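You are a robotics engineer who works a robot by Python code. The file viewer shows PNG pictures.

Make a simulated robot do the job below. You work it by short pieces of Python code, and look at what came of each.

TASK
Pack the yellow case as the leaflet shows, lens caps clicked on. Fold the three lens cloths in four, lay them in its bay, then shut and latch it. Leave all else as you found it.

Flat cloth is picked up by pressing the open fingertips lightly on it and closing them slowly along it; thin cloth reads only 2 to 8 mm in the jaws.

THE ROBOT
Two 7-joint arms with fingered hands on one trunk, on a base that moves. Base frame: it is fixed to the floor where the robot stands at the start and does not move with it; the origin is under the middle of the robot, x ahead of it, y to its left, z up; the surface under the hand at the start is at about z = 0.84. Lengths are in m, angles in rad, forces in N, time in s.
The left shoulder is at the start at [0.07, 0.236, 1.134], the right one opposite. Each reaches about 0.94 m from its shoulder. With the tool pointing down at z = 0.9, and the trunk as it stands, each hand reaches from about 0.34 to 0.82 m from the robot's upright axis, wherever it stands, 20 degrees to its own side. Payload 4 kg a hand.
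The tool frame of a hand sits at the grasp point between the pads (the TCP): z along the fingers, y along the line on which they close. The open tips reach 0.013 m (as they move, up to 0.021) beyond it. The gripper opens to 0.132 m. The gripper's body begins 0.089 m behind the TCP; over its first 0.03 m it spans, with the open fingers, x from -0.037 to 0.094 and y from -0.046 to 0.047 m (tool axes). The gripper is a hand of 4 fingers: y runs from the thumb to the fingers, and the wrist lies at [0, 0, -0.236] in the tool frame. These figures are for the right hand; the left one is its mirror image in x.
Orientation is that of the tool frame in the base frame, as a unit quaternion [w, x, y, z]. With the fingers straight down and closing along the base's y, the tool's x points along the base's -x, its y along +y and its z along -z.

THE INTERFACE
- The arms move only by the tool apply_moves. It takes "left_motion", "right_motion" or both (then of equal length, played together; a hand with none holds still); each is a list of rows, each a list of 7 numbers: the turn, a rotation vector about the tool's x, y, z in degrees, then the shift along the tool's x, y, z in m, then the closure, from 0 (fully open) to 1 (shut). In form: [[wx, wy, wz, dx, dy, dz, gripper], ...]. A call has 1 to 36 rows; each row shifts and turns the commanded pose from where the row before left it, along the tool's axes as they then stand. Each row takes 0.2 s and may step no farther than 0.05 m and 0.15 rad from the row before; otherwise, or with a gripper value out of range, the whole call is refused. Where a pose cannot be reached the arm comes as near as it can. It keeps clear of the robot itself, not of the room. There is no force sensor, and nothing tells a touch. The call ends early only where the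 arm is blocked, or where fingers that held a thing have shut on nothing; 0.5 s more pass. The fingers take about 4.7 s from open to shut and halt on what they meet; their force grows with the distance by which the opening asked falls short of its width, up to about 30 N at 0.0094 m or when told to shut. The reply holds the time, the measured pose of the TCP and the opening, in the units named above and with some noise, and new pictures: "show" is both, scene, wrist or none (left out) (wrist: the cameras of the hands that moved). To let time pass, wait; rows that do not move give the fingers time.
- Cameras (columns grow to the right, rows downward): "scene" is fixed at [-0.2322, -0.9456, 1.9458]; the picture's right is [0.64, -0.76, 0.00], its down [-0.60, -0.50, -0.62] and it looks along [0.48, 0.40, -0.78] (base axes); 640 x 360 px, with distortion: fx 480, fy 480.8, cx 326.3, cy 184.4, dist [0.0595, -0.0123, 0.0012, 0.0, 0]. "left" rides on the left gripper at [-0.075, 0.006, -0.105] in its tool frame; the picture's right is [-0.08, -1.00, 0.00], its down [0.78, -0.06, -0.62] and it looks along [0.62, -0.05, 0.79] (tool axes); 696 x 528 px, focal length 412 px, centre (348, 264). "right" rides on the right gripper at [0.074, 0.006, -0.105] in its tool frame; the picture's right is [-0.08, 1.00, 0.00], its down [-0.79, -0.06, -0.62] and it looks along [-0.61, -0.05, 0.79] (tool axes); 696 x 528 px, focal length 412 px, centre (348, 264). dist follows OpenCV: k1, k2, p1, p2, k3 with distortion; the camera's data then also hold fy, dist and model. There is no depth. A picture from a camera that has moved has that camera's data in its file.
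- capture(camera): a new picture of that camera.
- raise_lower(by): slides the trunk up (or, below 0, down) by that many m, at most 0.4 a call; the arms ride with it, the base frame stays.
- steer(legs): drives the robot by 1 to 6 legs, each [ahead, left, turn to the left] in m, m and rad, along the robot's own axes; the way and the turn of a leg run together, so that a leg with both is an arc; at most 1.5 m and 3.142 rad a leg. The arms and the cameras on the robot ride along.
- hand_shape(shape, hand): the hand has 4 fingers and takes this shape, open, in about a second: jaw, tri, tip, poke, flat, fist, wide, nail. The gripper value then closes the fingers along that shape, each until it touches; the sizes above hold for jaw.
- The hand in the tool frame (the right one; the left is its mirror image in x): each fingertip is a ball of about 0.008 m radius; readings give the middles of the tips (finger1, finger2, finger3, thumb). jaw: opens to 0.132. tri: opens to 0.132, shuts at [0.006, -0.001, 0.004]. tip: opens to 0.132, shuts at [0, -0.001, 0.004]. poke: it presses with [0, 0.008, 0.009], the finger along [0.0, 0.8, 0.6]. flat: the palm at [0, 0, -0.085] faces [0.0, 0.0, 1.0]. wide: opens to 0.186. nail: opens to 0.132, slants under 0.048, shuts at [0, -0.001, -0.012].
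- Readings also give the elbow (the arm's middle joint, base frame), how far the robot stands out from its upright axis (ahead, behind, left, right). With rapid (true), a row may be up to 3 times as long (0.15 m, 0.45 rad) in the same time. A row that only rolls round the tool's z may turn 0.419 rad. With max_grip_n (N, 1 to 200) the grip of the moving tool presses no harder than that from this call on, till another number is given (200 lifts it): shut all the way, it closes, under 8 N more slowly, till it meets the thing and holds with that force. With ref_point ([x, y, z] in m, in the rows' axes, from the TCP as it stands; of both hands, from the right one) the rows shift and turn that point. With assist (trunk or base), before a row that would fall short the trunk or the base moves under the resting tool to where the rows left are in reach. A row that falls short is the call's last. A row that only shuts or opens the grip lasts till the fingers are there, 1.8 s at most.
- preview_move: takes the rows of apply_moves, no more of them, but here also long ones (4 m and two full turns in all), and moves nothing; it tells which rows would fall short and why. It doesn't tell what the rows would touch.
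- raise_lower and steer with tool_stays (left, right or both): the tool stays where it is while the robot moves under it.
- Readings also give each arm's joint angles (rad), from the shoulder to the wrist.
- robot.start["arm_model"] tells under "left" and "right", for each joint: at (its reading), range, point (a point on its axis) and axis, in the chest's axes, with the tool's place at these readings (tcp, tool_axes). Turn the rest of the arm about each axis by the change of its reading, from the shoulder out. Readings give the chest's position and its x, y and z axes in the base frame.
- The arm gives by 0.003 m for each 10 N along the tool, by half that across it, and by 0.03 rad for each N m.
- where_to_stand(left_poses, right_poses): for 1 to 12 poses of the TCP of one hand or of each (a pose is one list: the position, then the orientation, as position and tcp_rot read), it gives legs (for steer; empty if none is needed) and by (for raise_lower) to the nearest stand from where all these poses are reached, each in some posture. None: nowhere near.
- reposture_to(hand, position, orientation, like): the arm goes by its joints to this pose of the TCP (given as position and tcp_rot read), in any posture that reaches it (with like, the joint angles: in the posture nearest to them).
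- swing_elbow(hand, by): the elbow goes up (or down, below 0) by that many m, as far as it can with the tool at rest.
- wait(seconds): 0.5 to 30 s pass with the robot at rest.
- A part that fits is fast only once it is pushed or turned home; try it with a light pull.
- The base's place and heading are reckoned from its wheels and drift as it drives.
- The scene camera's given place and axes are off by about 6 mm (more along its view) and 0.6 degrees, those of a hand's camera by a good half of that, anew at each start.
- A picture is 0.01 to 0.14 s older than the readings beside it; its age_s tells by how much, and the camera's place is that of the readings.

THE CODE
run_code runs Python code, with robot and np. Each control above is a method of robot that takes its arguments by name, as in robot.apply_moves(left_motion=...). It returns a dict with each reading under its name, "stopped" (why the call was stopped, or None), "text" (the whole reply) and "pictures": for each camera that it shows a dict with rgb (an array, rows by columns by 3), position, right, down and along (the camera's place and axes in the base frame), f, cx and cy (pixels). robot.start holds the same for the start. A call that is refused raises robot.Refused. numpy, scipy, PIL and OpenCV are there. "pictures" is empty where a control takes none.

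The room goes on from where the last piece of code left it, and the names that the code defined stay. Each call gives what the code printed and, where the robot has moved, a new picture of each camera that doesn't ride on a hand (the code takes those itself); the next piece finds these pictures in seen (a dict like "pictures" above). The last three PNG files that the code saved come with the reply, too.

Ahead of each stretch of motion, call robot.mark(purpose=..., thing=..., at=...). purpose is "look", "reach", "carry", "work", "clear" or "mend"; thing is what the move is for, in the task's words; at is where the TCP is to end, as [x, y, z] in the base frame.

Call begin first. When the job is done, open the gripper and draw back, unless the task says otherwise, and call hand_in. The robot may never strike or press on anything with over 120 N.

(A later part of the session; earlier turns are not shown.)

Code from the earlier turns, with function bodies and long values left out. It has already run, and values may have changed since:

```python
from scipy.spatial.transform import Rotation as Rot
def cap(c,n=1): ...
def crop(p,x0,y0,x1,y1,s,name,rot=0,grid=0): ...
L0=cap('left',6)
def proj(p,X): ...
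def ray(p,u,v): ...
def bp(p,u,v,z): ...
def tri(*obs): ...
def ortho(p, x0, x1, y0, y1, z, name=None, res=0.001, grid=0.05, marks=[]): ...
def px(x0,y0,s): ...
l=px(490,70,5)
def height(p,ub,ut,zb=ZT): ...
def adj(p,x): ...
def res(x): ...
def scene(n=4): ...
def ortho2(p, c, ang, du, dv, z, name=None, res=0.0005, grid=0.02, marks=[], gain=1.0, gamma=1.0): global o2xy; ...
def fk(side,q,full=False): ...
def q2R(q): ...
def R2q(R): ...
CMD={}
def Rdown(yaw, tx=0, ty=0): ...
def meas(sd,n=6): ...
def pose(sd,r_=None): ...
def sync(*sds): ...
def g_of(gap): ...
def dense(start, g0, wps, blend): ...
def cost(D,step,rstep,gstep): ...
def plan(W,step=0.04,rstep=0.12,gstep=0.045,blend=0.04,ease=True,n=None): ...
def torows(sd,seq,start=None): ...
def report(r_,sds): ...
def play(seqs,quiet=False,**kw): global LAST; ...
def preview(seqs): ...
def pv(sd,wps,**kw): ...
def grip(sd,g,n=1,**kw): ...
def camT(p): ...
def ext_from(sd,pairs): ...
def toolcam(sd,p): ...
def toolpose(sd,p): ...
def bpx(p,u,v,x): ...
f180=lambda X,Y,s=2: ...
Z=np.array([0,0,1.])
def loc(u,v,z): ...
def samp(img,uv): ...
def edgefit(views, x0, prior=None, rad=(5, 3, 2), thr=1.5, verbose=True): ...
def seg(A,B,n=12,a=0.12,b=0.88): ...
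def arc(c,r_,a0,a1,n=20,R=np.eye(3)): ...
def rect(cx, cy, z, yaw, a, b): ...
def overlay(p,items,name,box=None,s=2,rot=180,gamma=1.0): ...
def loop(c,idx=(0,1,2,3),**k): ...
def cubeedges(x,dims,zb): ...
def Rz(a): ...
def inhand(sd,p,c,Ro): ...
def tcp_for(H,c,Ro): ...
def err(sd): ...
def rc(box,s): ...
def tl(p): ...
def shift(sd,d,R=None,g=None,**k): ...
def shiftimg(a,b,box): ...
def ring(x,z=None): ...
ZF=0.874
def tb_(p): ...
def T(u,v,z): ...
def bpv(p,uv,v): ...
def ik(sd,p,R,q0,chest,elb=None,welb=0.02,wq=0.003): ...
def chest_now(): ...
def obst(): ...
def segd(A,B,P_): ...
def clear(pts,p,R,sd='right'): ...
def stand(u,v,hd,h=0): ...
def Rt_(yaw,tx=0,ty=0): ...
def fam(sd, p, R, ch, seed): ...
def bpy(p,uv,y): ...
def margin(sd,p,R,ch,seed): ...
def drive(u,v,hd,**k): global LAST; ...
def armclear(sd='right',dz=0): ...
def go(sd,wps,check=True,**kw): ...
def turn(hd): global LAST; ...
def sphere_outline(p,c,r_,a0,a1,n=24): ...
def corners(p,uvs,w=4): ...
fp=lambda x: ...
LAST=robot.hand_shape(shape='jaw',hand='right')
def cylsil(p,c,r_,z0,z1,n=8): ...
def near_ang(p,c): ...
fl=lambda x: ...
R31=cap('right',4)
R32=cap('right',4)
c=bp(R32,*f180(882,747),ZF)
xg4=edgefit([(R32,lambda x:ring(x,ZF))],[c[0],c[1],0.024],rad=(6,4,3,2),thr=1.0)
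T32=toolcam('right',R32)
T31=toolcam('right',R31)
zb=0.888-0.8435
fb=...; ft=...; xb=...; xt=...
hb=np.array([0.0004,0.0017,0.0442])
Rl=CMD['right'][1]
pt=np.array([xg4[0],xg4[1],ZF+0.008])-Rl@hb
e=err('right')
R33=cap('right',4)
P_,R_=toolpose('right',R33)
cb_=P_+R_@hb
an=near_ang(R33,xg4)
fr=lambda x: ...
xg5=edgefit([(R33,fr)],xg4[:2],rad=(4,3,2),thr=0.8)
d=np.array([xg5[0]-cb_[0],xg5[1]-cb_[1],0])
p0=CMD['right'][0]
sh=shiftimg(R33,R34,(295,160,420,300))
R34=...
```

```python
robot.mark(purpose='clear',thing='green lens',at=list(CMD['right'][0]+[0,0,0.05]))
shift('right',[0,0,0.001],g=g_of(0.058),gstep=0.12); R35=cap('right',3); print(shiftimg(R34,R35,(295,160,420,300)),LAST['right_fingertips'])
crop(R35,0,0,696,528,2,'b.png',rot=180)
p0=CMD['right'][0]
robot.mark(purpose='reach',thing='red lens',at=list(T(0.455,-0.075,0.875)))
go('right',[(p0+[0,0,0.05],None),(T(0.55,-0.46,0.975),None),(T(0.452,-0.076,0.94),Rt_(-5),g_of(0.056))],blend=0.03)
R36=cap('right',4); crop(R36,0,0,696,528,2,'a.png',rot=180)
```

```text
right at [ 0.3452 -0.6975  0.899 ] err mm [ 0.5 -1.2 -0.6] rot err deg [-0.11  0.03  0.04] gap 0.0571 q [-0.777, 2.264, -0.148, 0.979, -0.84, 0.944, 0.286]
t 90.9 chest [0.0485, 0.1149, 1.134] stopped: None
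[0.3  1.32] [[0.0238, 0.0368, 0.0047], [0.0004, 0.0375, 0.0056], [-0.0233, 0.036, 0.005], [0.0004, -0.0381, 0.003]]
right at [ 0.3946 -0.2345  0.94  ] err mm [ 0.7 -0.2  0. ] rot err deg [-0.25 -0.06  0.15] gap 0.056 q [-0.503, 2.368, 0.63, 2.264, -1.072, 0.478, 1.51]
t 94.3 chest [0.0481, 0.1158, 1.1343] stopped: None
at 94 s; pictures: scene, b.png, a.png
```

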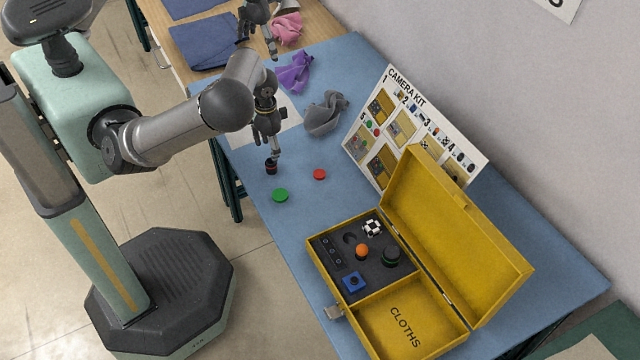

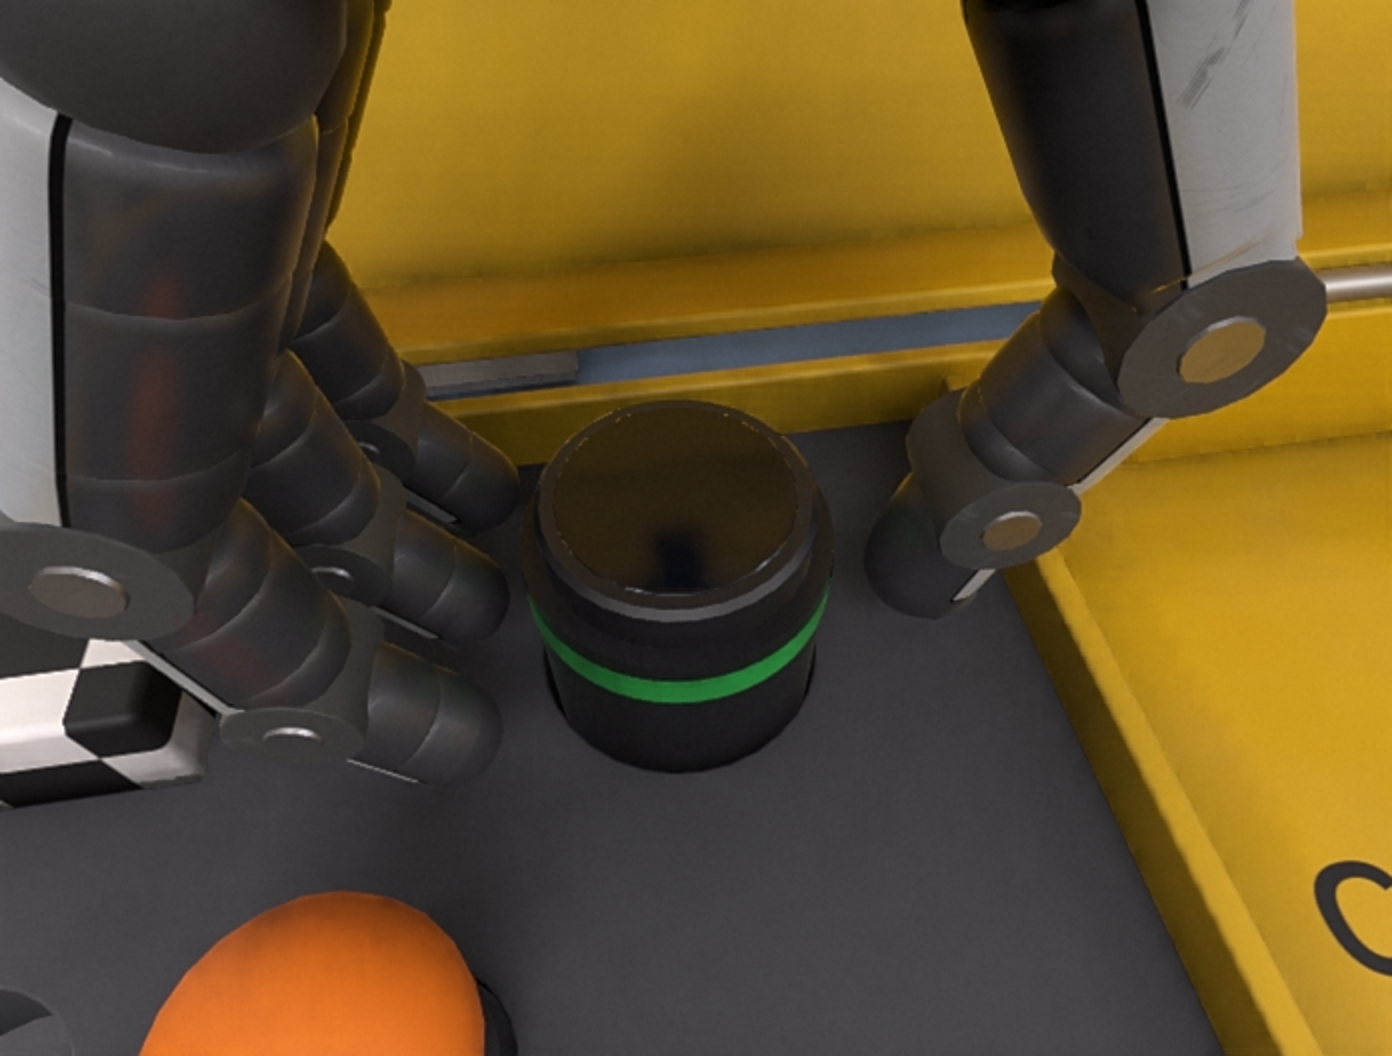

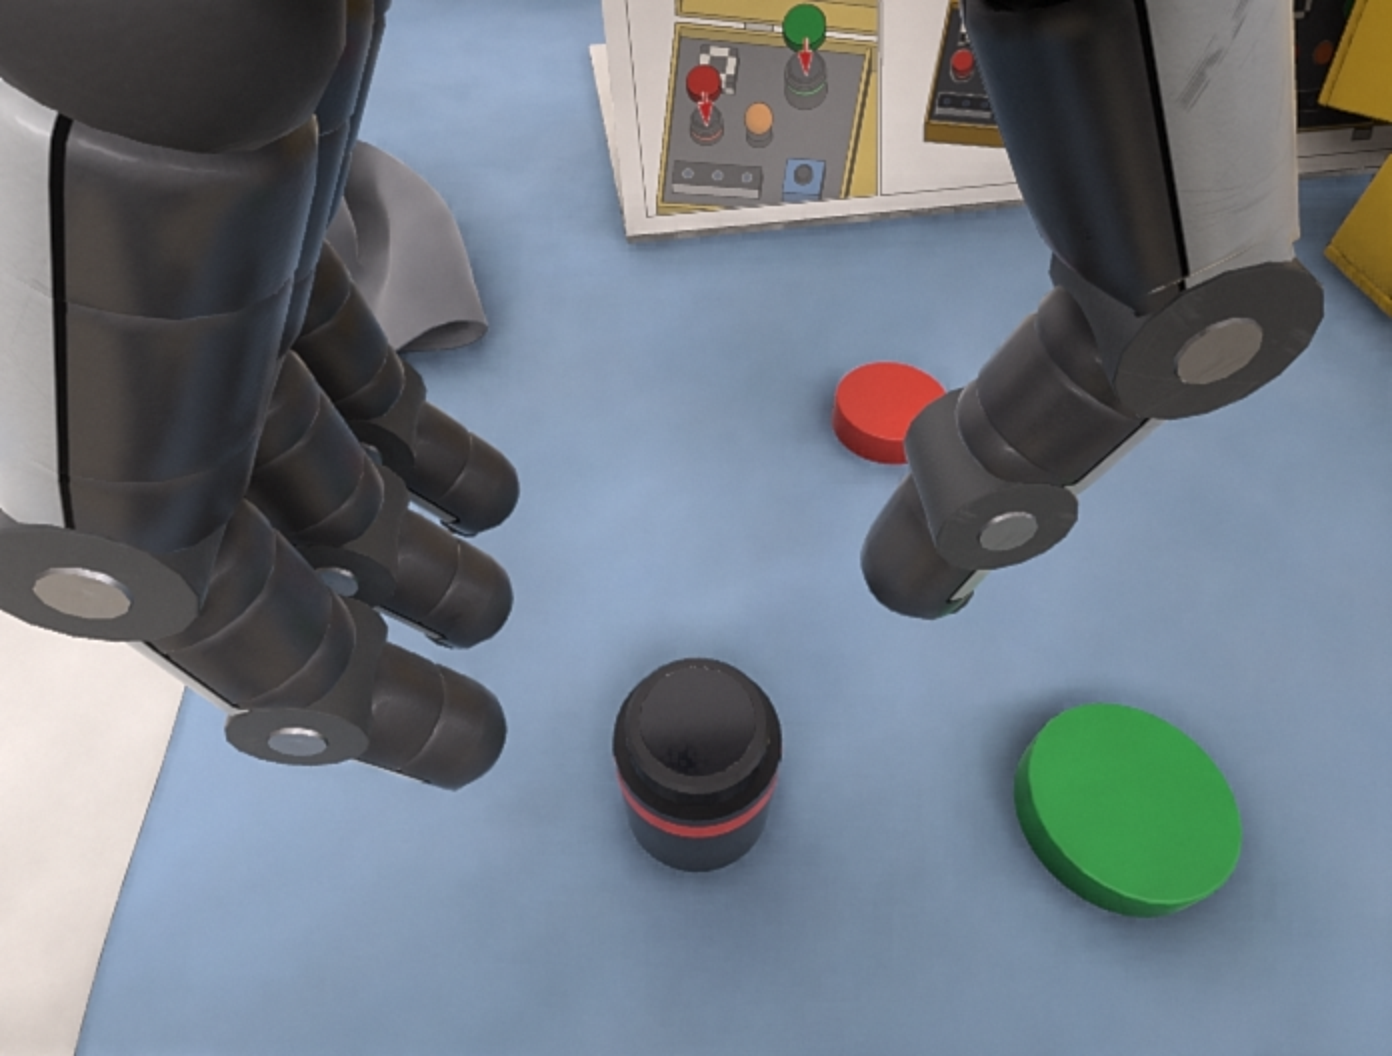

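```python
print(height(L0,l(190,878),l(269,1012)))
B=bp(R36,*f180(697,805),0.841); an=near_ang(R36,B)
fl=lambda x:np.concatenate([arc([x[0],x[1],0.841],x[2],an-60,an+60,14),arc([x[0],x[1],x[3]],x[2],an+70,an+125,8),arc([x[0],x[1],x[3]],x[2],an-125,an-70,8),arc([x[0],x[1],x[4]],x[5],an+160,an+200,8)])
c=bp(R36,*f180(698,742),0.884); print(c,B)
xl3=edgefit([(R36,fl)],[c[0],c[1],0.018,0.884,0.894,0.014],prior=[.01,.01,.001,.004,.004,.001],rad=(6,4,2))
overlay(R36,[fl(xl3)],'b.png',box=(290,80,410,210),s=7,gamma=0.6)
c=bp(R36,*f180(1132,805),0.853); xgc=edgefit([(R36,lambda x:ring(x,0.853))],[c[0],c[1],0.0245],rad=(5,3,2)); print(tb_(np.array([xgc[0],xgc[1],0])))
print(height(R36,f180(1070,893),f180(1075,868),0.841))
```

```text
(array([ 0.404 , -0.2296,  0.8405]), np.float64(0.04447745264870186), array([ 0.0418, -0.0248]))
[ 0.3893 -0.233   0.884 ] [ 0.3913 -0.2339  0.841 ]
fit [ 0.3902 -0.2334  0.0174  0.8843  0.8923  0.0139] rms 0.52 n [34]
fit [ 0.3368 -0.3205  0.0237] rms 0.31 n [36]
[ 0.4299 -0.177   0.    ]
(array([ 0.329 , -0.2976,  0.841 ]), np.float64(0.009551358747120245), array([-5.1323, -6.8143]))
at 94 s; pictures: b.png
```

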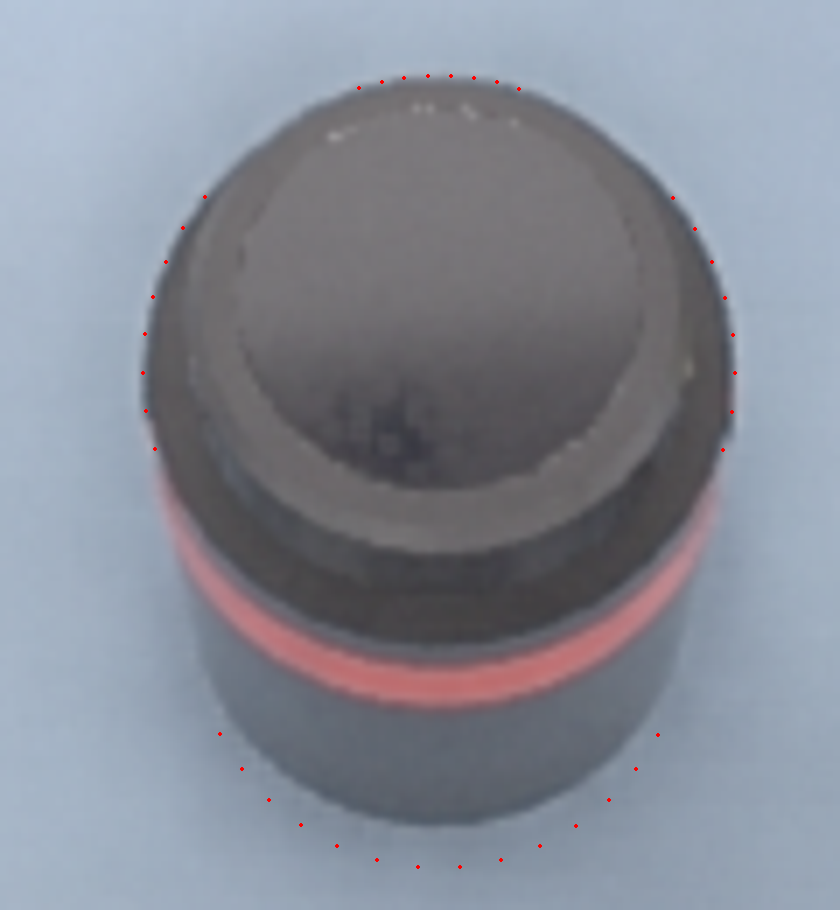

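```python
a=rc((290,80,410,210),7); N_=bp(R36,*a(440,826),0.841); dr=N_-R36['position']; dr[2]=0; dr/=np.linalg.norm(dr); c=N_+dr*0.018; print(c)
xl3=edgefit([(R36,fl)],[c[0],c[1],0.018,0.877,0.885,0.0145],prior=[.01,.01,.001,.004,.004,.001],rad=(4,3,2))
overlay(R36,[fl(xl3)],'b.png',box=(290,80,410,210),s=7,gamma=0.6)
```

```text
[ 0.3929 -0.2352  0.841 ]
fit [ 0.3932 -0.2352  0.0182  0.8768  0.885   0.0145] rms 0.15 n [38]
at 94 s; pictures: b.png
```

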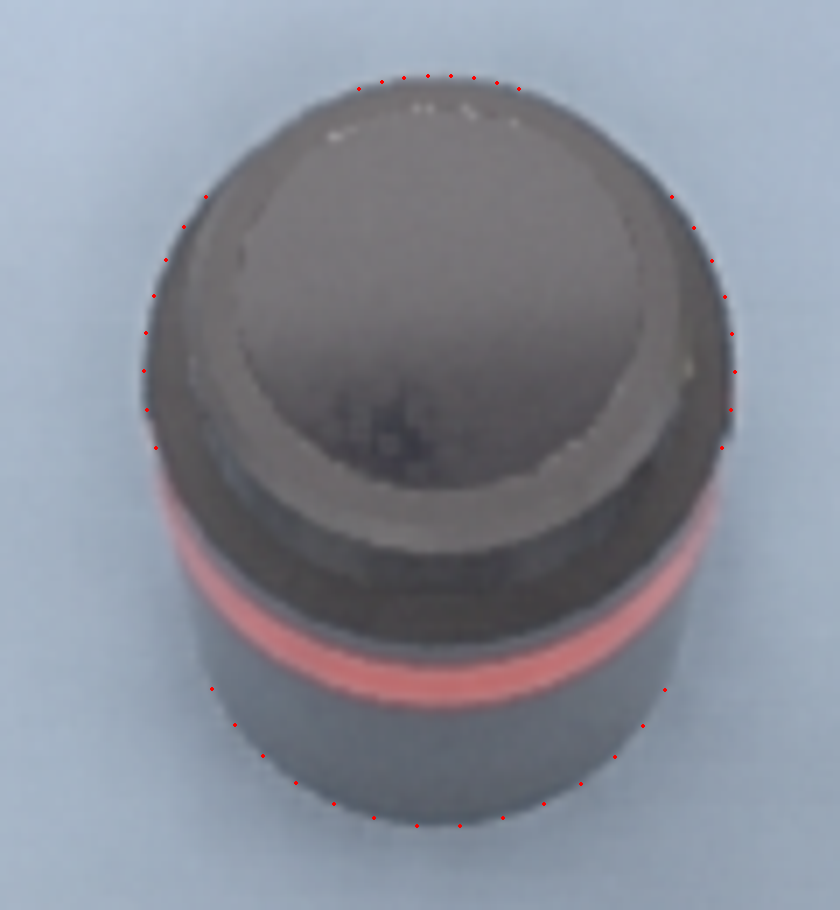

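```python
Rl=CMD['right'][1]; cl=np.array([xl3[0],xl3[1],0.8715]); tl_=cl-Rl@np.array([0,0.0,0.0045])
go('right',[(tl_-err('right')*0.7,Rl,g_of(0.048))],step=0.022)
grip('right',g_of(0.004),max_grip_n=12); print(LAST['right_fingertips'])
R37=cap('right',4); crop(R37,0,0,696,528,2,'a.png',rot=180)
pv('right',[(CMD['right'][0]+[0,0,0.03],None),(T(0.47,-0.2,0.96),Rt_(30)),(T(0.517,-0.38,0.965),Rt_(90))])
```

```text
right at [ 0.3933 -0.2347  0.8758] err mm [ 0.6  0.3 -0.2] rot err deg [-0.25 -0.06  0.15] gap 0.0481 q [-0.649, 2.372, 0.579, 2.281, -0.983, 0.3, 1.527]
t 95.7 chest [0.0482, 0.1161, 1.1343] stopped: None
right at [ 0.3935 -0.2351  0.8757] err mm [ 0.8 -0.1 -0.3] rot err deg [-0.25 -0.06  0.15] gap 0.0264 q [-0.649, 2.37, 0.579, 2.281, -0.983, 0.3, 1.525]
t 98.0 chest [0.0484, 0.116, 1.1343] stopped: None
[[0.0234, 0.0115, 0.0051], [-0.0001, 0.025, 0.0052], [-0.0234, 0.0106, 0.0037], [0.0002, -0.0244, 0.0036]]
16 rows: every row is in reach
right fingertips at the last pose, as now bent (base frame): [[0.327, -0.559, 0.961], [0.322, -0.533, 0.96], [0.344, -0.517, 0.961], [0.368, -0.55, 0.962]]
at 98 s; pictures: scene, a.png
```

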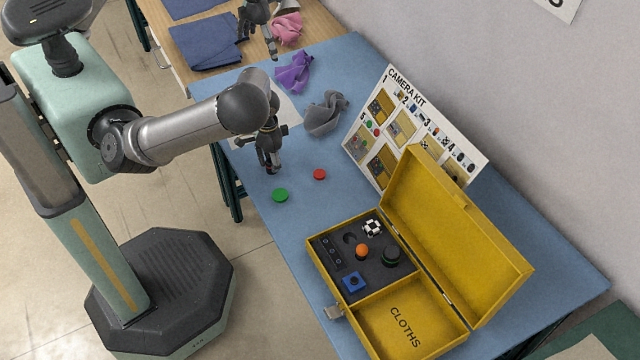

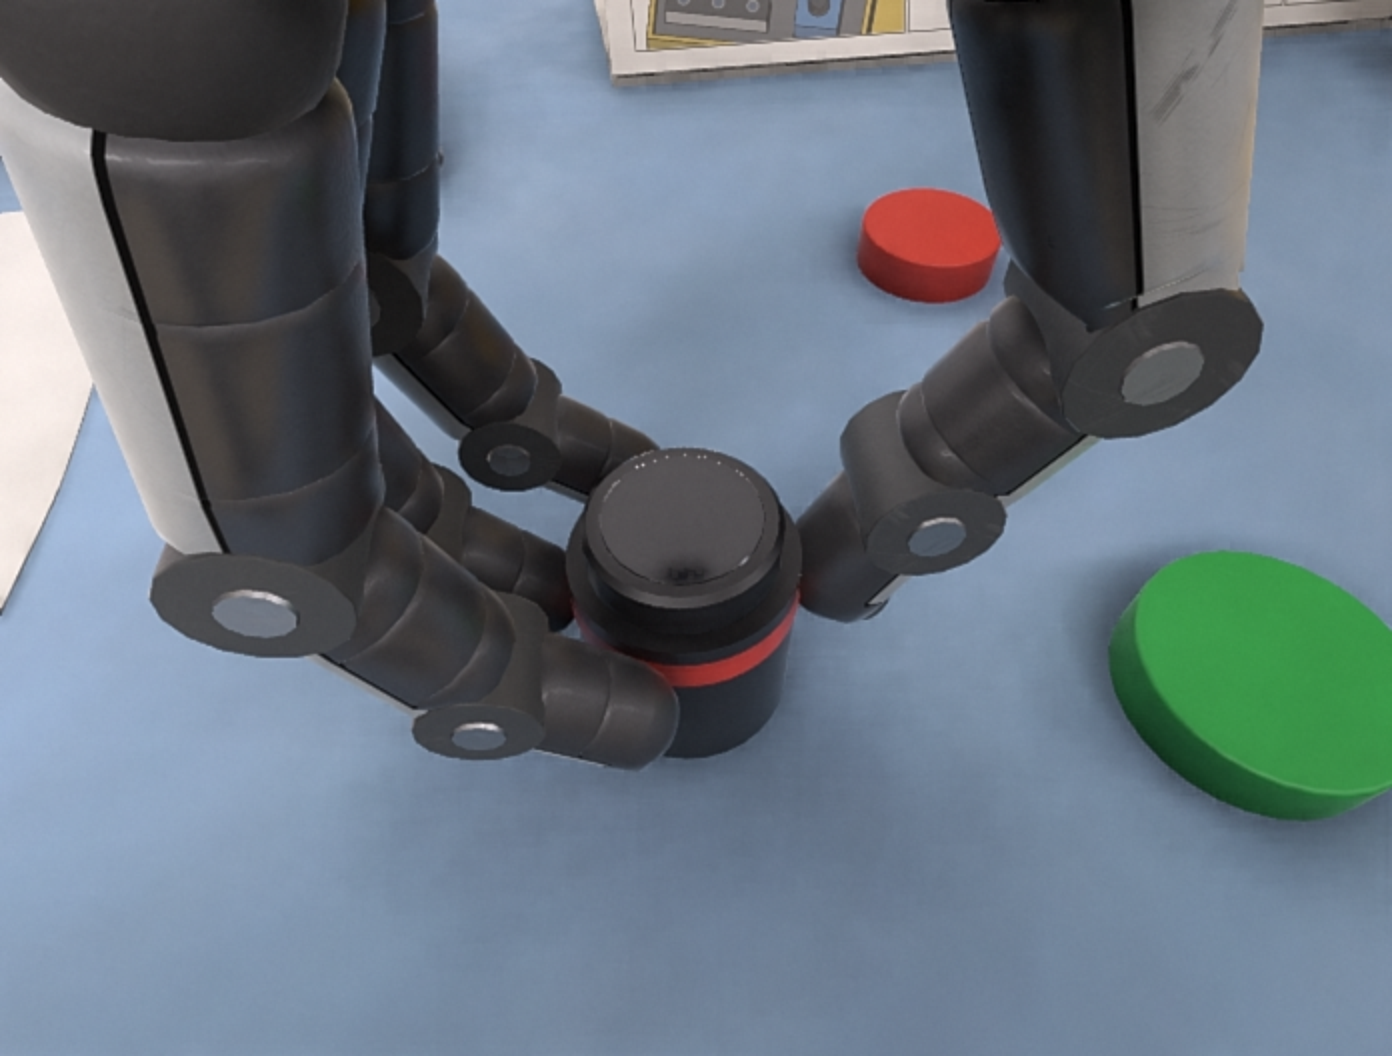

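```python
robot.mark(purpose='carry',thing='red lens',at=list(T(0.517,-0.419,0.89)))
go('right',[(CMD['right'][0]+[0,0,0.03],None),(T(0.47,-0.18,0.955),Rt_(28)),(T(0.517,-0.392,0.96),Rt_(90))],rstep=0.14)
R38=cap('right',4); crop(R38,0,0,696,528,2,'a.png',rot=180); print(LAST['right_fingertips'])
```

```text
right at [ 0.3408 -0.5529  0.9597] err mm [ 0.5 -0.5 -0.3] rot err deg [ 0.06 -0.09 -0.01] gap 0.0226 q [-0.229, 2.255, -0.12, 1.613, -1.126, 0.646, -1.185]
t 101.3 chest [0.048, 0.1153, 1.1338] stopped: None
[[0.0229, 0.0099, 0.0042], [-0.0001, 0.025, 0.0052], [-0.0229, 0.0069, 0.0035], [0.0004, -0.0228, 0.0029]]
at 101 s; pictures: scene, a.png
```

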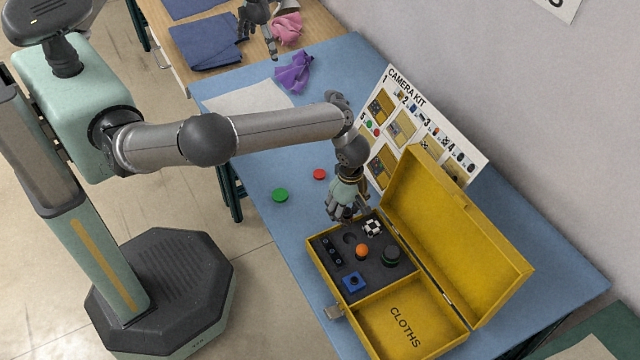

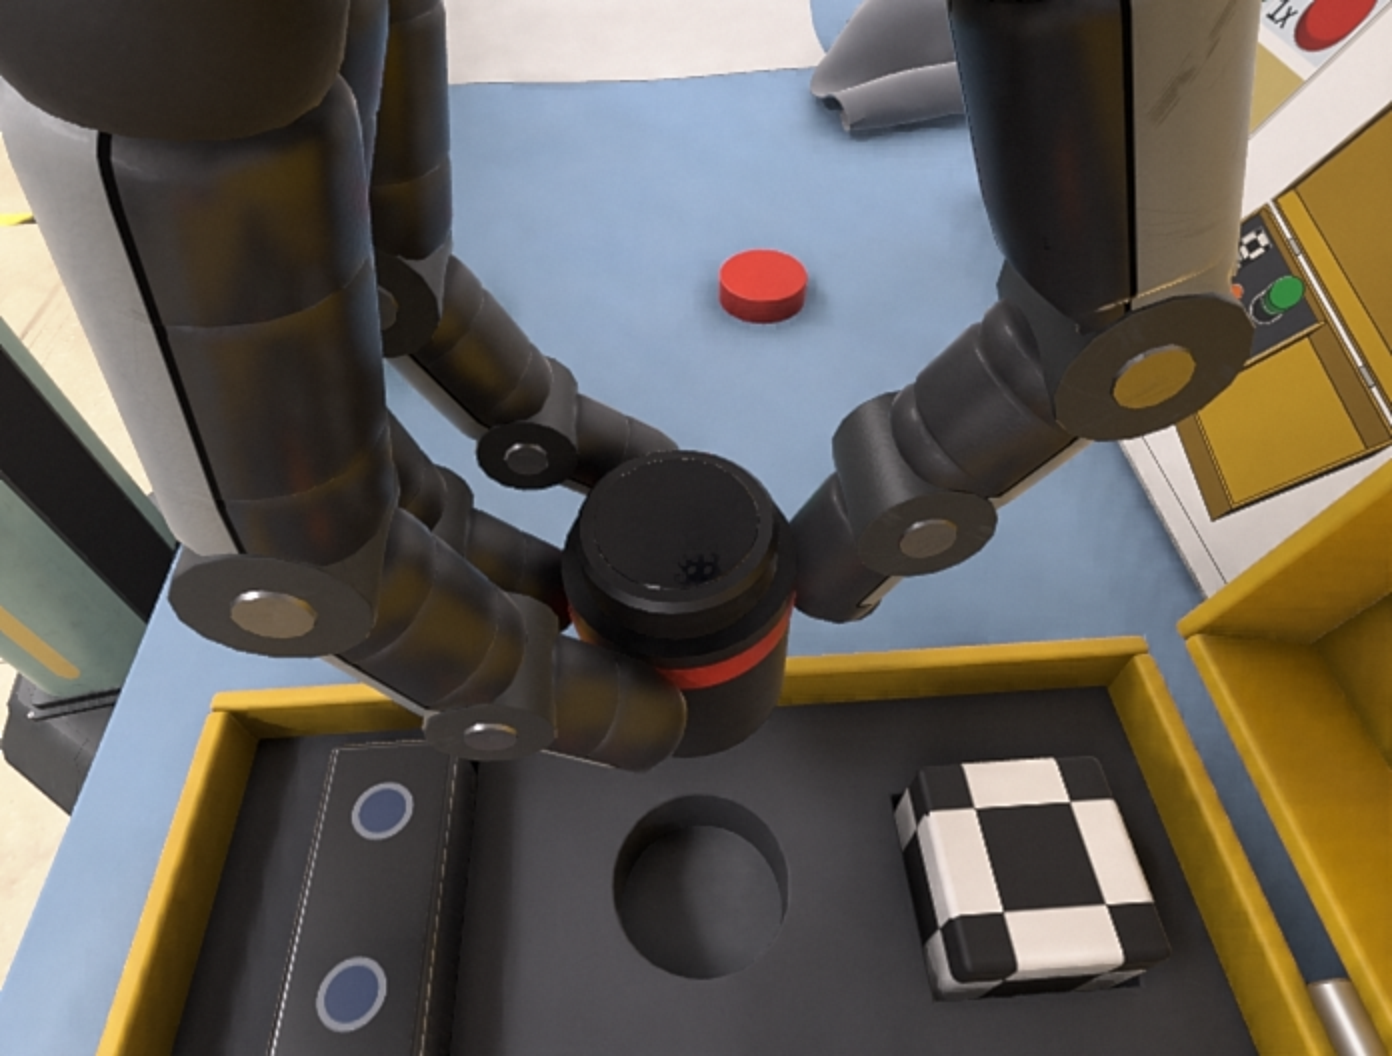

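```python
c=bp(R38,*f180(701,885),ZF); xr3=edgefit([(R38,lambda x:ring(x,ZF))],[c[0],c[1],0.0192],rad=(5,3,2),thr=1.0); print(tb_(np.array([xr3[0],xr3[1],0])))
zb=0.8757-0.841; out=[]
for p_ in (R37,R38):
    T_=toolcam('right',p_)
    fb=lambda x:arc([x[0],x[1],zb],0.018,-75,0,16)
    xb=edgefit([(T_,fb)],[0.0,0.001],rad=(4,3,2),thr=0.8)
    ft=lambda x:arc([x[0],x[1],zb-0.0440],x[2],0,350,36)
    c=bp(T_,*f180(682 if p_ is R37 else 672,519),zb-0.044)
    xt=edgefit([(T_,ft)],[c[0],c[1],0.0118],rad=(2,1.5),thr=0.5); out.append((xb,xt))
overlay(T_,[fb(xb),ft(xt)],'b.png',box=(280,130,430,320),s=5,gamma=0.5)
```

```text
fit [ 0.3306 -0.5759  0.0192] rms 0.51 n [36]
[ 0.5165 -0.4173  0.    ]
fit [0.0002 0.0005] rms 0.24 n [16]
fit [-0.0013  0.0012  0.0121] rms 0.61 n [32]
fit [-0.      0.0007] rms 0.23 n [16]
fit [-0.0005  0.0023  0.0121] rms 0.58 n [32]
at 101 s; pictures: b.png
```

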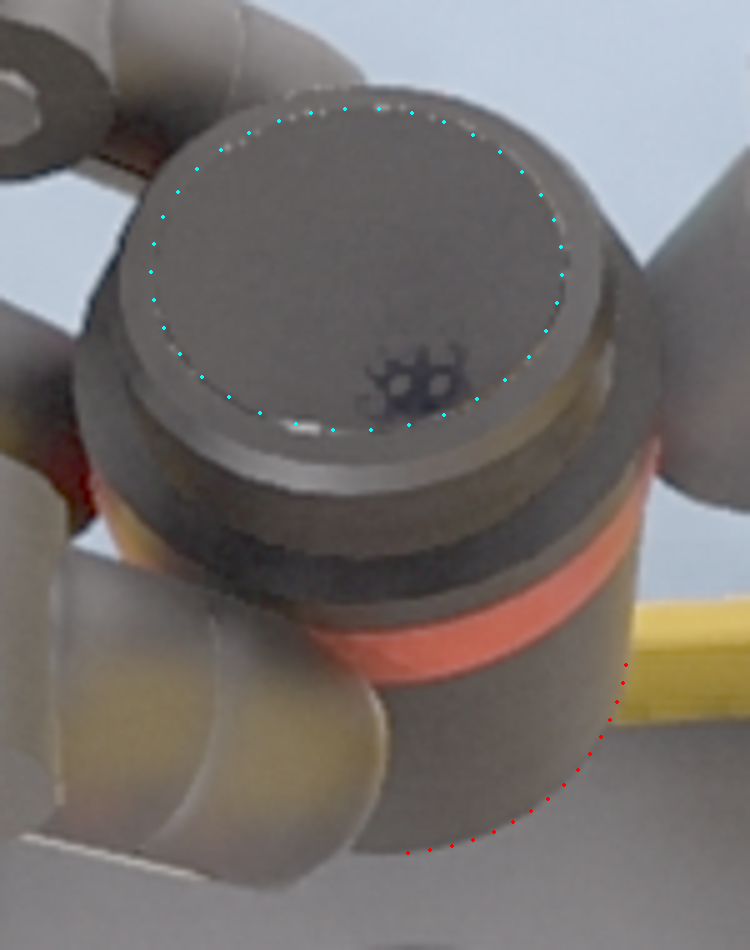

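```python
def upright(R,ax):
    # turn R a little so that the tool-frame axis ax points straight up
    w=R@np.array(ax)/np.linalg.norm(ax); return Rot.from_rotvec(np.cross(w,Z)).as_matrix()@R
hb=np.array([0.0,0.0007,zb]); Rl=upright(Rt_(90),[0.0006,0.001,-0.044])
pt=np.array([xr3[0],xr3[1],ZF+0.008])-Rl@hb; e=err('right')
go('right',[(pt-e+[0.0,0.003,0.022],Rl),(pt-e,Rl)],step=0.025,blend=0.015)
R39=cap('right',4); P_,R_=toolpose('right',R39); cb_=P_+R_@hb; print('bottom',cb_)
an=near_ang(R39,xr3)
fr=lambda x:arc([x[0],x[1],ZF],0.0192,an-15,an+75,20)
xr4=edgefit([(R39,fr)],xr3[:2],rad=(3,2),thr=0.8); d=np.array([xr4[0]-cb_[0],xr4[1]-cb_[1],0]); print(d,LAST['right_fingertips'])
overlay(R39,[fr(xr4),arc(cb_,0.018,an-10,an+75,12)],'a.png',box=(250,100,450,320),s=5,gamma=0.5)
```

```text
right at [ 0.3328 -0.5759  0.9164] err mm [ 1.2 -0.4 -0.6] rot err deg [-0.11  0.06 -0.01] gap 0.0226 q [-0.328, 2.215, -0.136, 1.559, -1.07, 0.604, -1.211]
t 102.5 chest [0.0481, 0.1151, 1.1338] stopped: None
bottom [ 0.3303 -0.5754  0.8818]
fit [ 0.3309 -0.5754] rms 0.45 n [20]
[ 0.0006 -0.      0.    ] [[0.0229, 0.0099, 0.0042], [-0.0001, 0.025, 0.0052], [-0.0229, 0.0069, 0.0035], [0.0004, -0.0228, 0.0029]]
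at 103 s; pictures: scene, a.png
```

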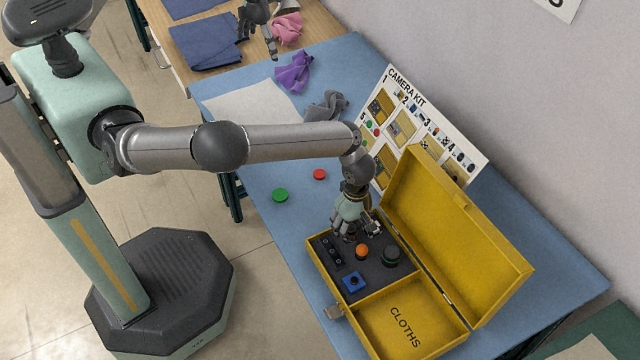

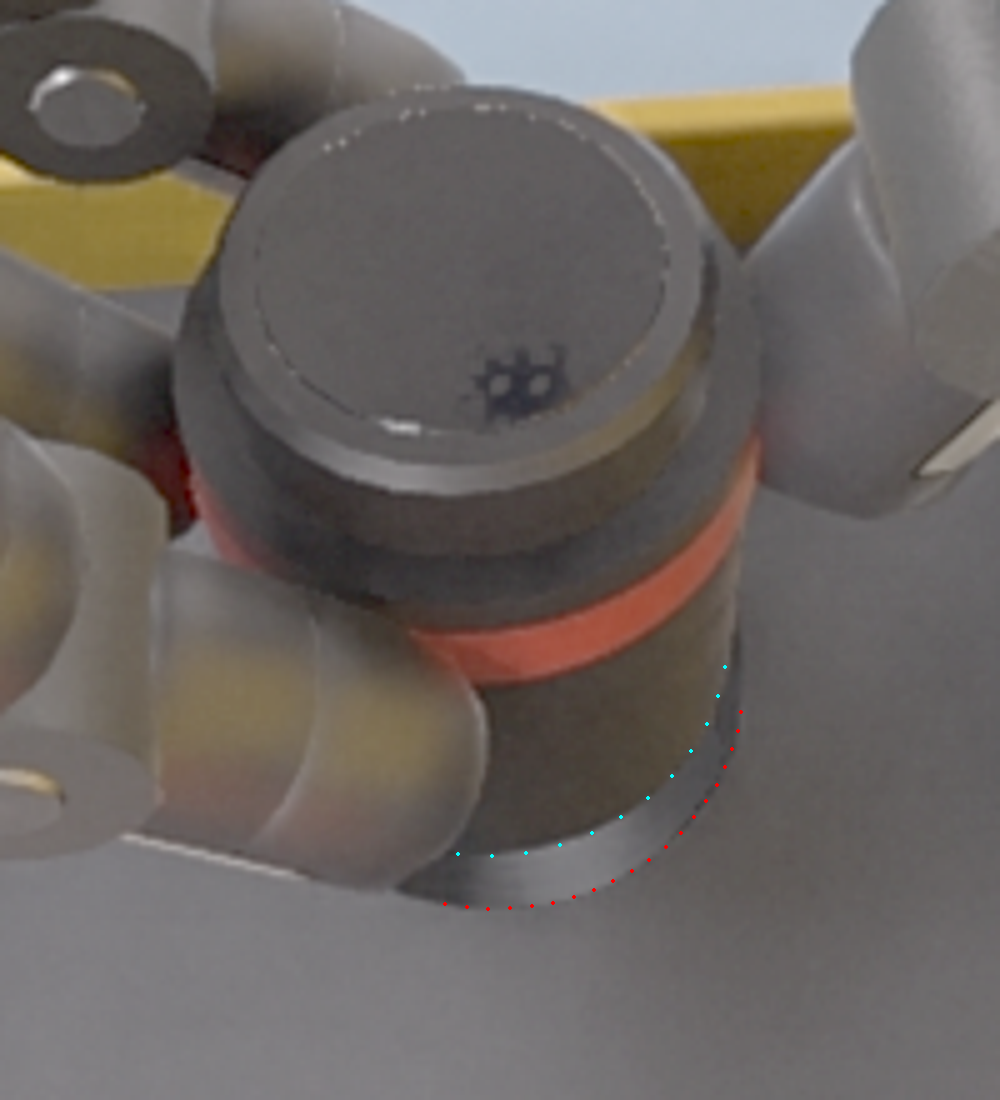

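```python
p0=CMD['right'][0]
go('right',[(p0+d-0.003*Z,None),(p0+d-0.015*Z,None)],step=0.005,ease=False,blend=0.001)
R40=cap('right',3); sh=shiftimg(R39,R40,(310,170,410,295)); print(sh,LAST['right_fingertips'])
if np.abs(sh).max()<1.3:
    shift('right',[0,0,-0.0105],step=0.0055,ease=False)
    R40=cap('right',3); print(shiftimg(R39,R40,(310,170,410,295)),LAST['right_fingertips'])
crop(R40,0,0,696,528,2,'b.png',rot=180)
```

```text
right at [ 0.3337 -0.5756  0.9008] err mm [ 1.5 -0.1 -1.2] rot err deg [-0.01  0.12 -0.01] gap 0.0226 q [-0.353, 2.196, -0.129, 1.564, -1.049, 0.576, -1.196]
t 103.7 chest [0.0481, 0.1151, 1.1338] stopped: None
[-0.2  0.6] [[0.0229, 0.0099, 0.0042], [-0.0001, 0.025, 0.0052], [-0.0239, 0.0067, 0.0039], [0.0004, -0.0228, 0.0029]]
right at [ 0.3332 -0.5759  0.8915] err mm [ 1.  -0.4  0. ] rot err deg [-0.01  0.12 -0.01] gap 0.0226 q [-0.367, 2.183, -0.127, 1.566, -1.037, 0.56, -1.19]
t 104.4 chest [0.0481, 0.115, 1.1338] stopped: None
[-0.23  0.55] [[0.0229, 0.0099, 0.0042], [-0.0001, 0.025, 0.0052], [-0.0239, 0.0067, 0.0039], [0.0004, -0.0228, 0.0029]]
at 104 s; pictures: scene, b.png
```

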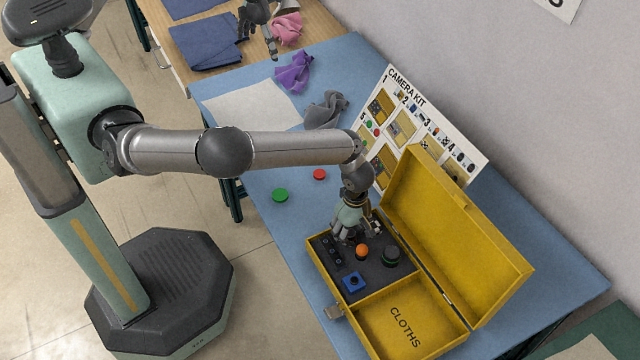

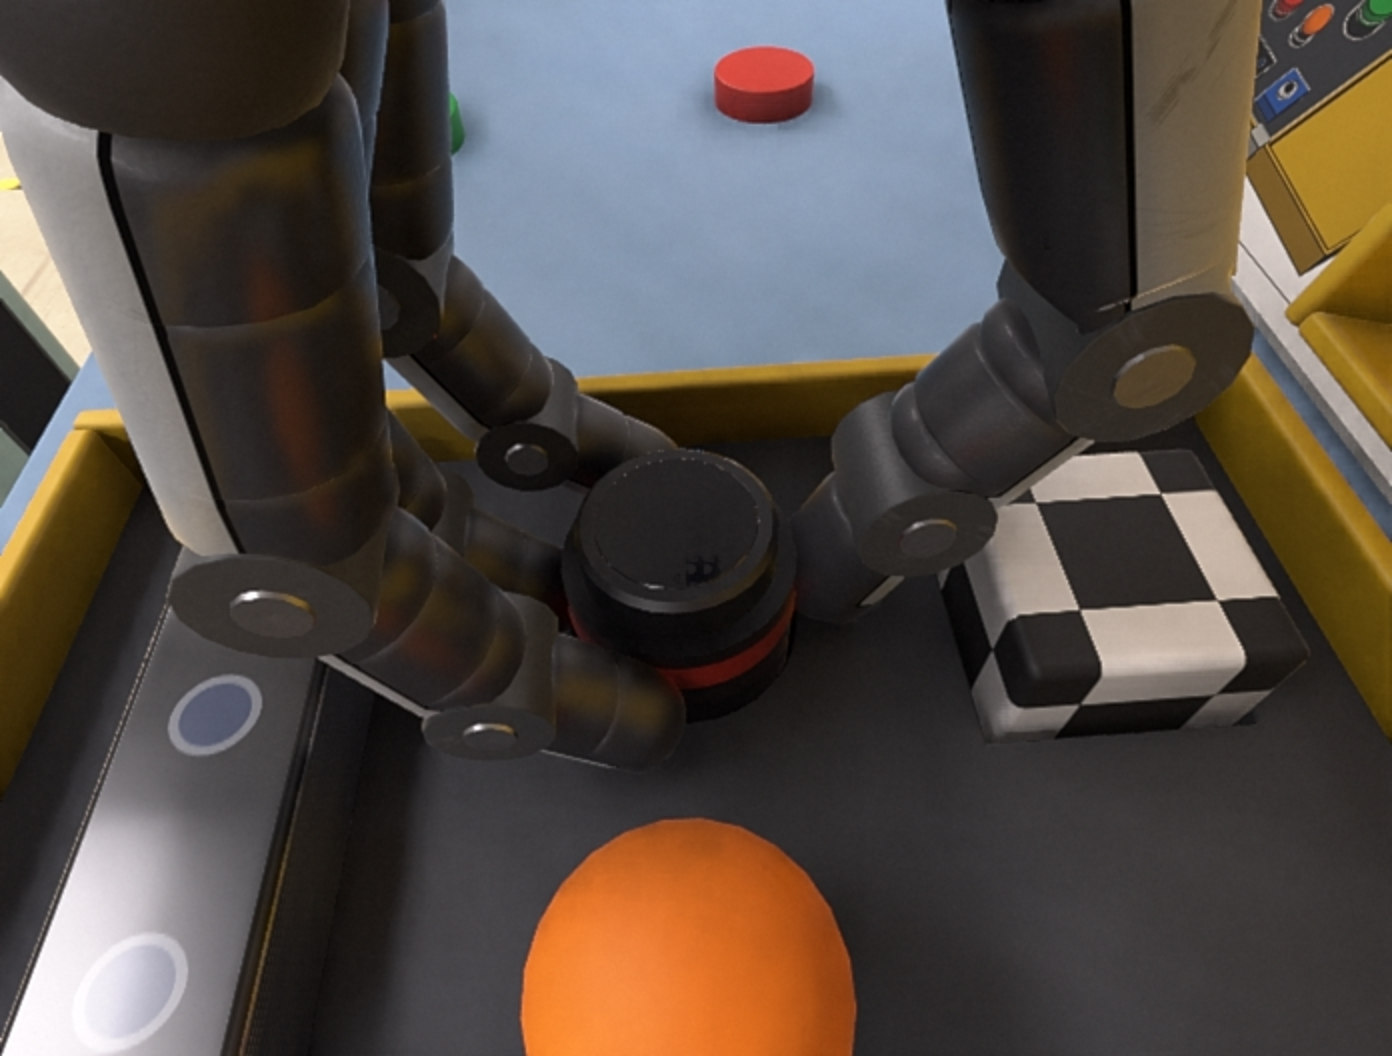

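```python
robot.mark(purpose='clear',thing='red lens',at=list(CMD['right'][0]+[0,0,0.05]))
grip('right',g_of(0.045)); R41=cap('right',3); print(shiftimg(R40,R41,(310,190,400,295)),LAST['right_fingertips'])
crop(R41,0,0,696,528,2,'b.png',rot=180)
p0=CMD['right'][0]; Rc=Rt_(-5,tx=-1.5)
robot.mark(purpose='reach',thing='green lens cap',at=[xgc[0],xgc[1],0.855])
go('right',[(p0+[0,0,0.035],None),(T(0.50,-0.36,0.955),Rt_(65),g_of(0.055)),(np.array([xgc[0],xgc[1],0.905]),Rc,g_of(0.068))],blend=0.025,rstep=0.14)
R42=cap('right',4); crop(R42,0,0,696,528,2,'a.png',rot=180)
```

```text
right at [ 0.3333 -0.5756  0.8915] err mm [ 1.1 -0.1  0. ] rot err deg [ 0.15  0.09 -0.01] gap 0.0487 q [-0.365, 2.182, -0.129, 1.567, -1.035, 0.559, -1.19]
t 108.3 chest [0.048, 0.1154, 1.1338] stopped: None
[-13.69  -8.28] [[0.0231, 0.0317, 0.005], [0.0006, 0.0307, 0.0052], [-0.0223, 0.0306, 0.0054], [0.0001, -0.035, 0.0028]]
right at [ 0.3374 -0.3203  0.9042] err mm [ 0.6  0.2 -0.8] rot err deg [ 0.13  0.2  -0.07] gap 0.0664 q [-0.265, 2.122, 0.264, 2.309, -1.143, 0.365, 1.206]
t 111.7 chest [0.0478, 0.1158, 1.1338] stopped: None
at 112 s; pictures: scene, b.png, a.png
```

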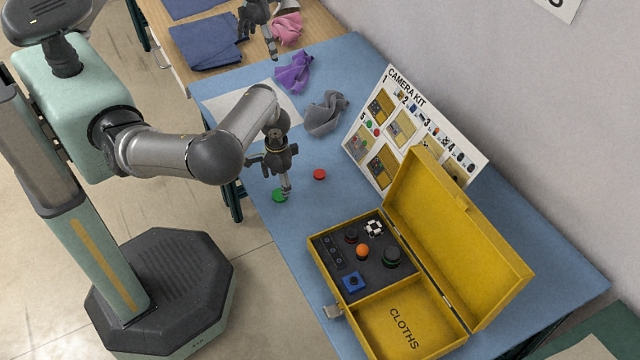

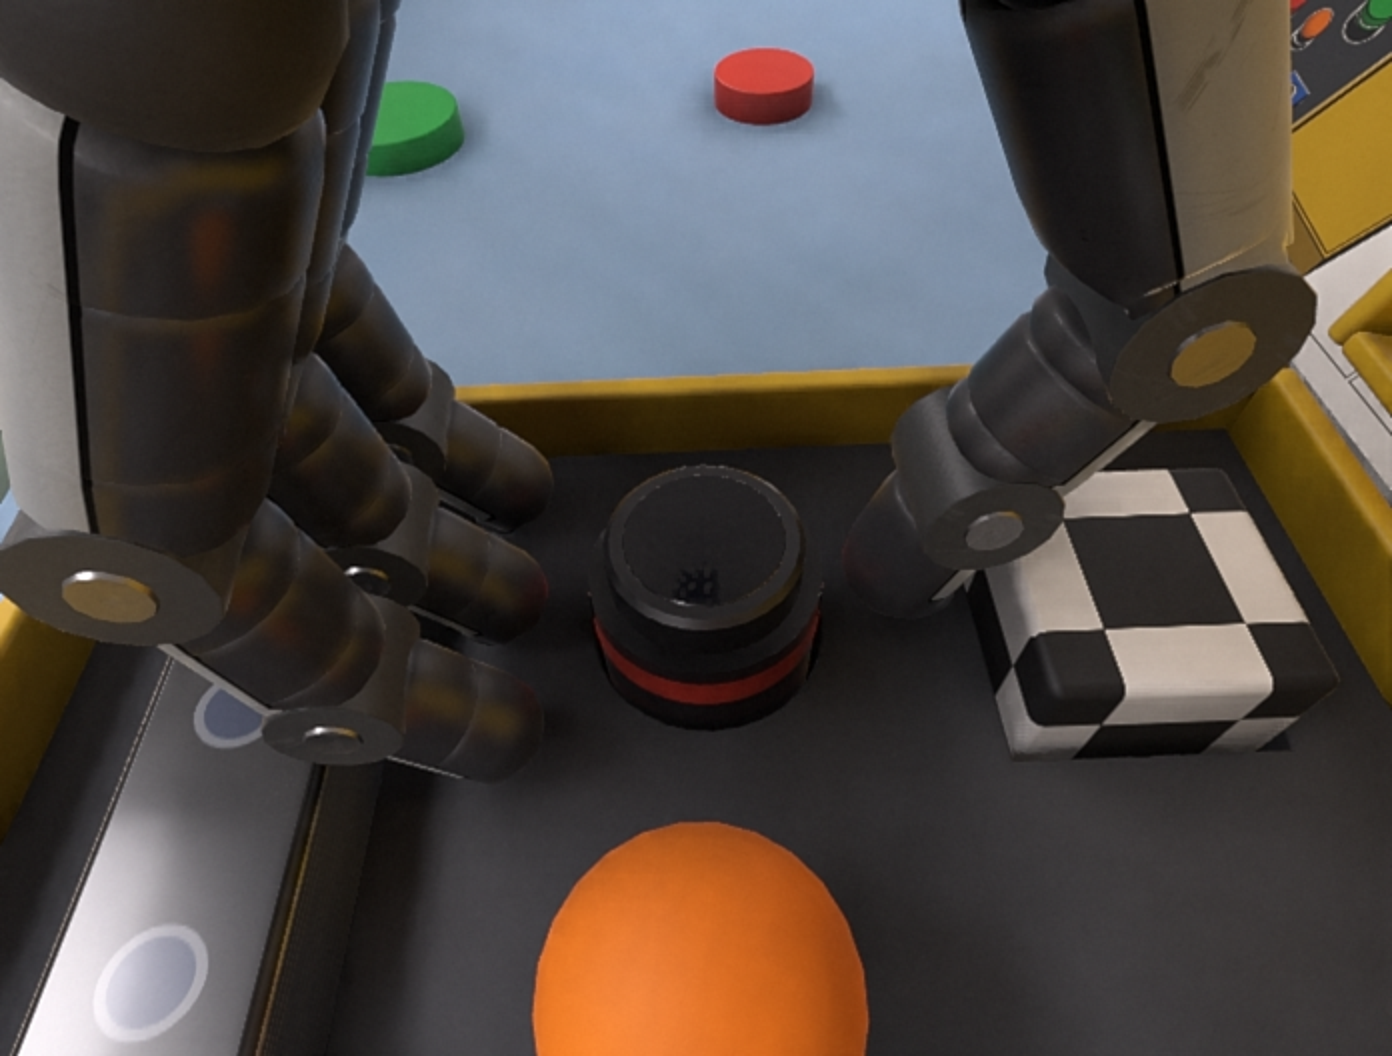

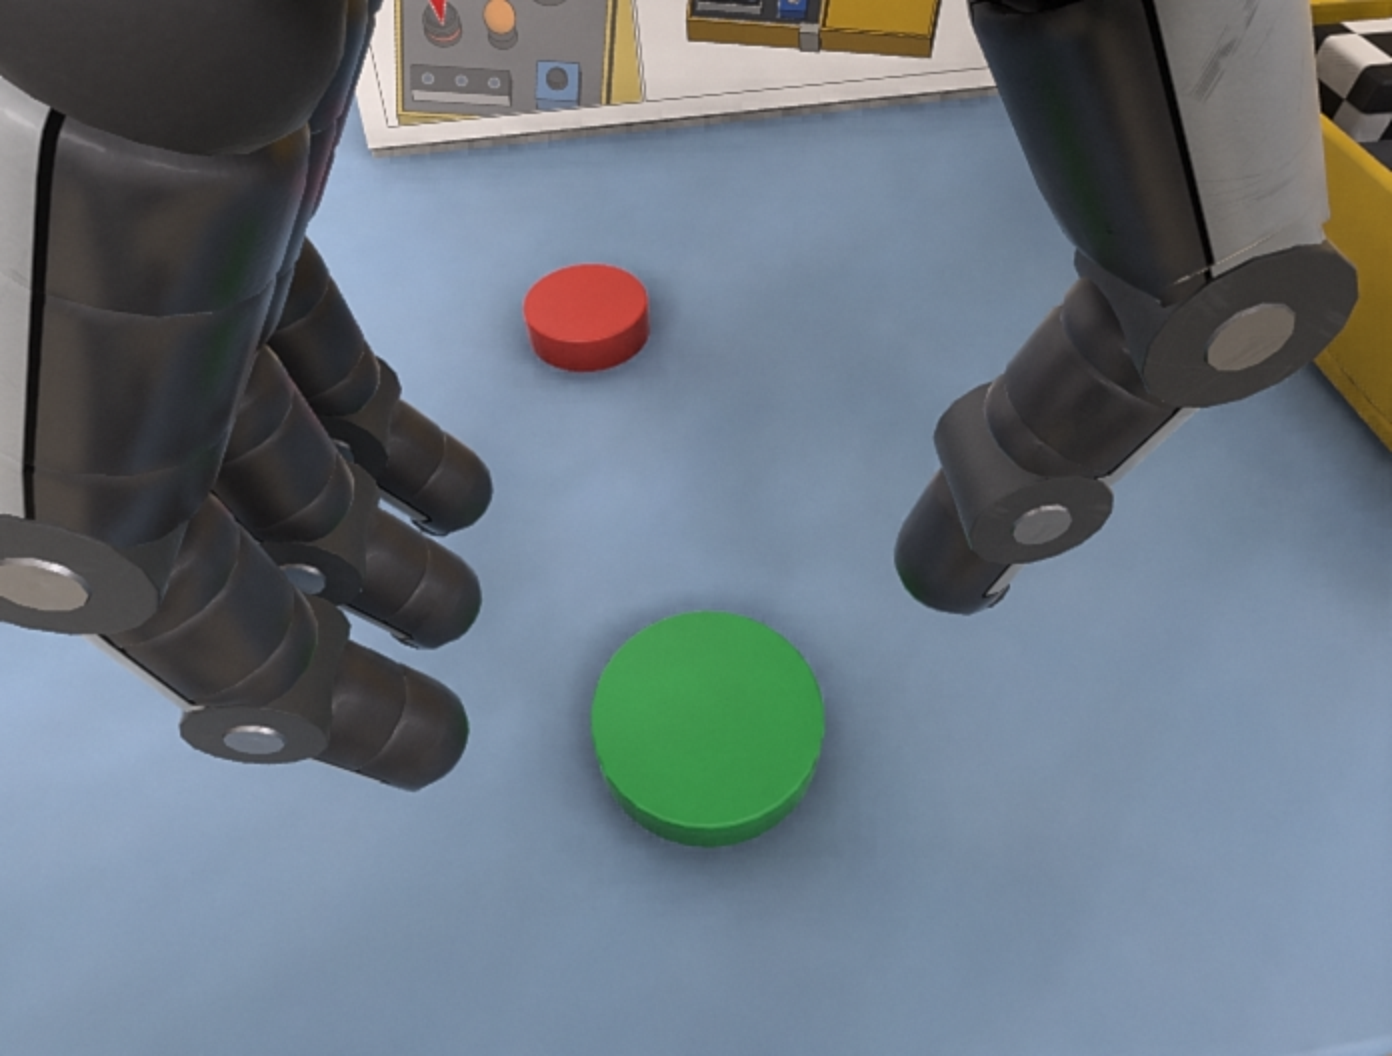

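```python
c=bp(R42,*f180(708,718),0.853); an=near_ang(R42,c)
fc=lambda x:np.concatenate([arc([x[0],x[1],x[3]],x[2],an+80,an+280,24),arc([x[0],x[1],x[4]],x[2],an-55,an+55,14)])
an37=near_ang(R37,c)
fc37=lambda x:np.concatenate([arc([x[0],x[1],x[3]],x[2],an37-170,an37-100,8),arc([x[0],x[1],x[4]],x[2],an37-55,an37+40,14)])
an36=near_ang(R36,c)
fc36=lambda x:np.concatenate([arc([x[0],x[1],x[3]],x[2],an36+90,an36+270,24),arc([x[0],x[1],x[4]],x[2],an36-55,an36+55,14)])
xc=edgefit([(R42,fc),(R36,fc36)],[c[0],c[1],0.024,0.853,0.841],rad=(5,3,2))
xc=edgefit([(R42,lambda x:fc([x[0],x[1],x[2],x[3],0.841]))],[c[0],c[1],0.024,0.853],rad=(5,3,2))
overlay(R42,[fc(list(xc)+[0.841])],'b.png',box=(270,90,420,235),s=6)
```

```text
fit [ 0.3369 -0.3227  0.0243  0.849   0.8378] rms 0.32 n [38, 38]
fit [ 0.3354 -0.3218  0.0238  0.8527] rms 0.18 n [38]
at 112 s; pictures: b.png
```

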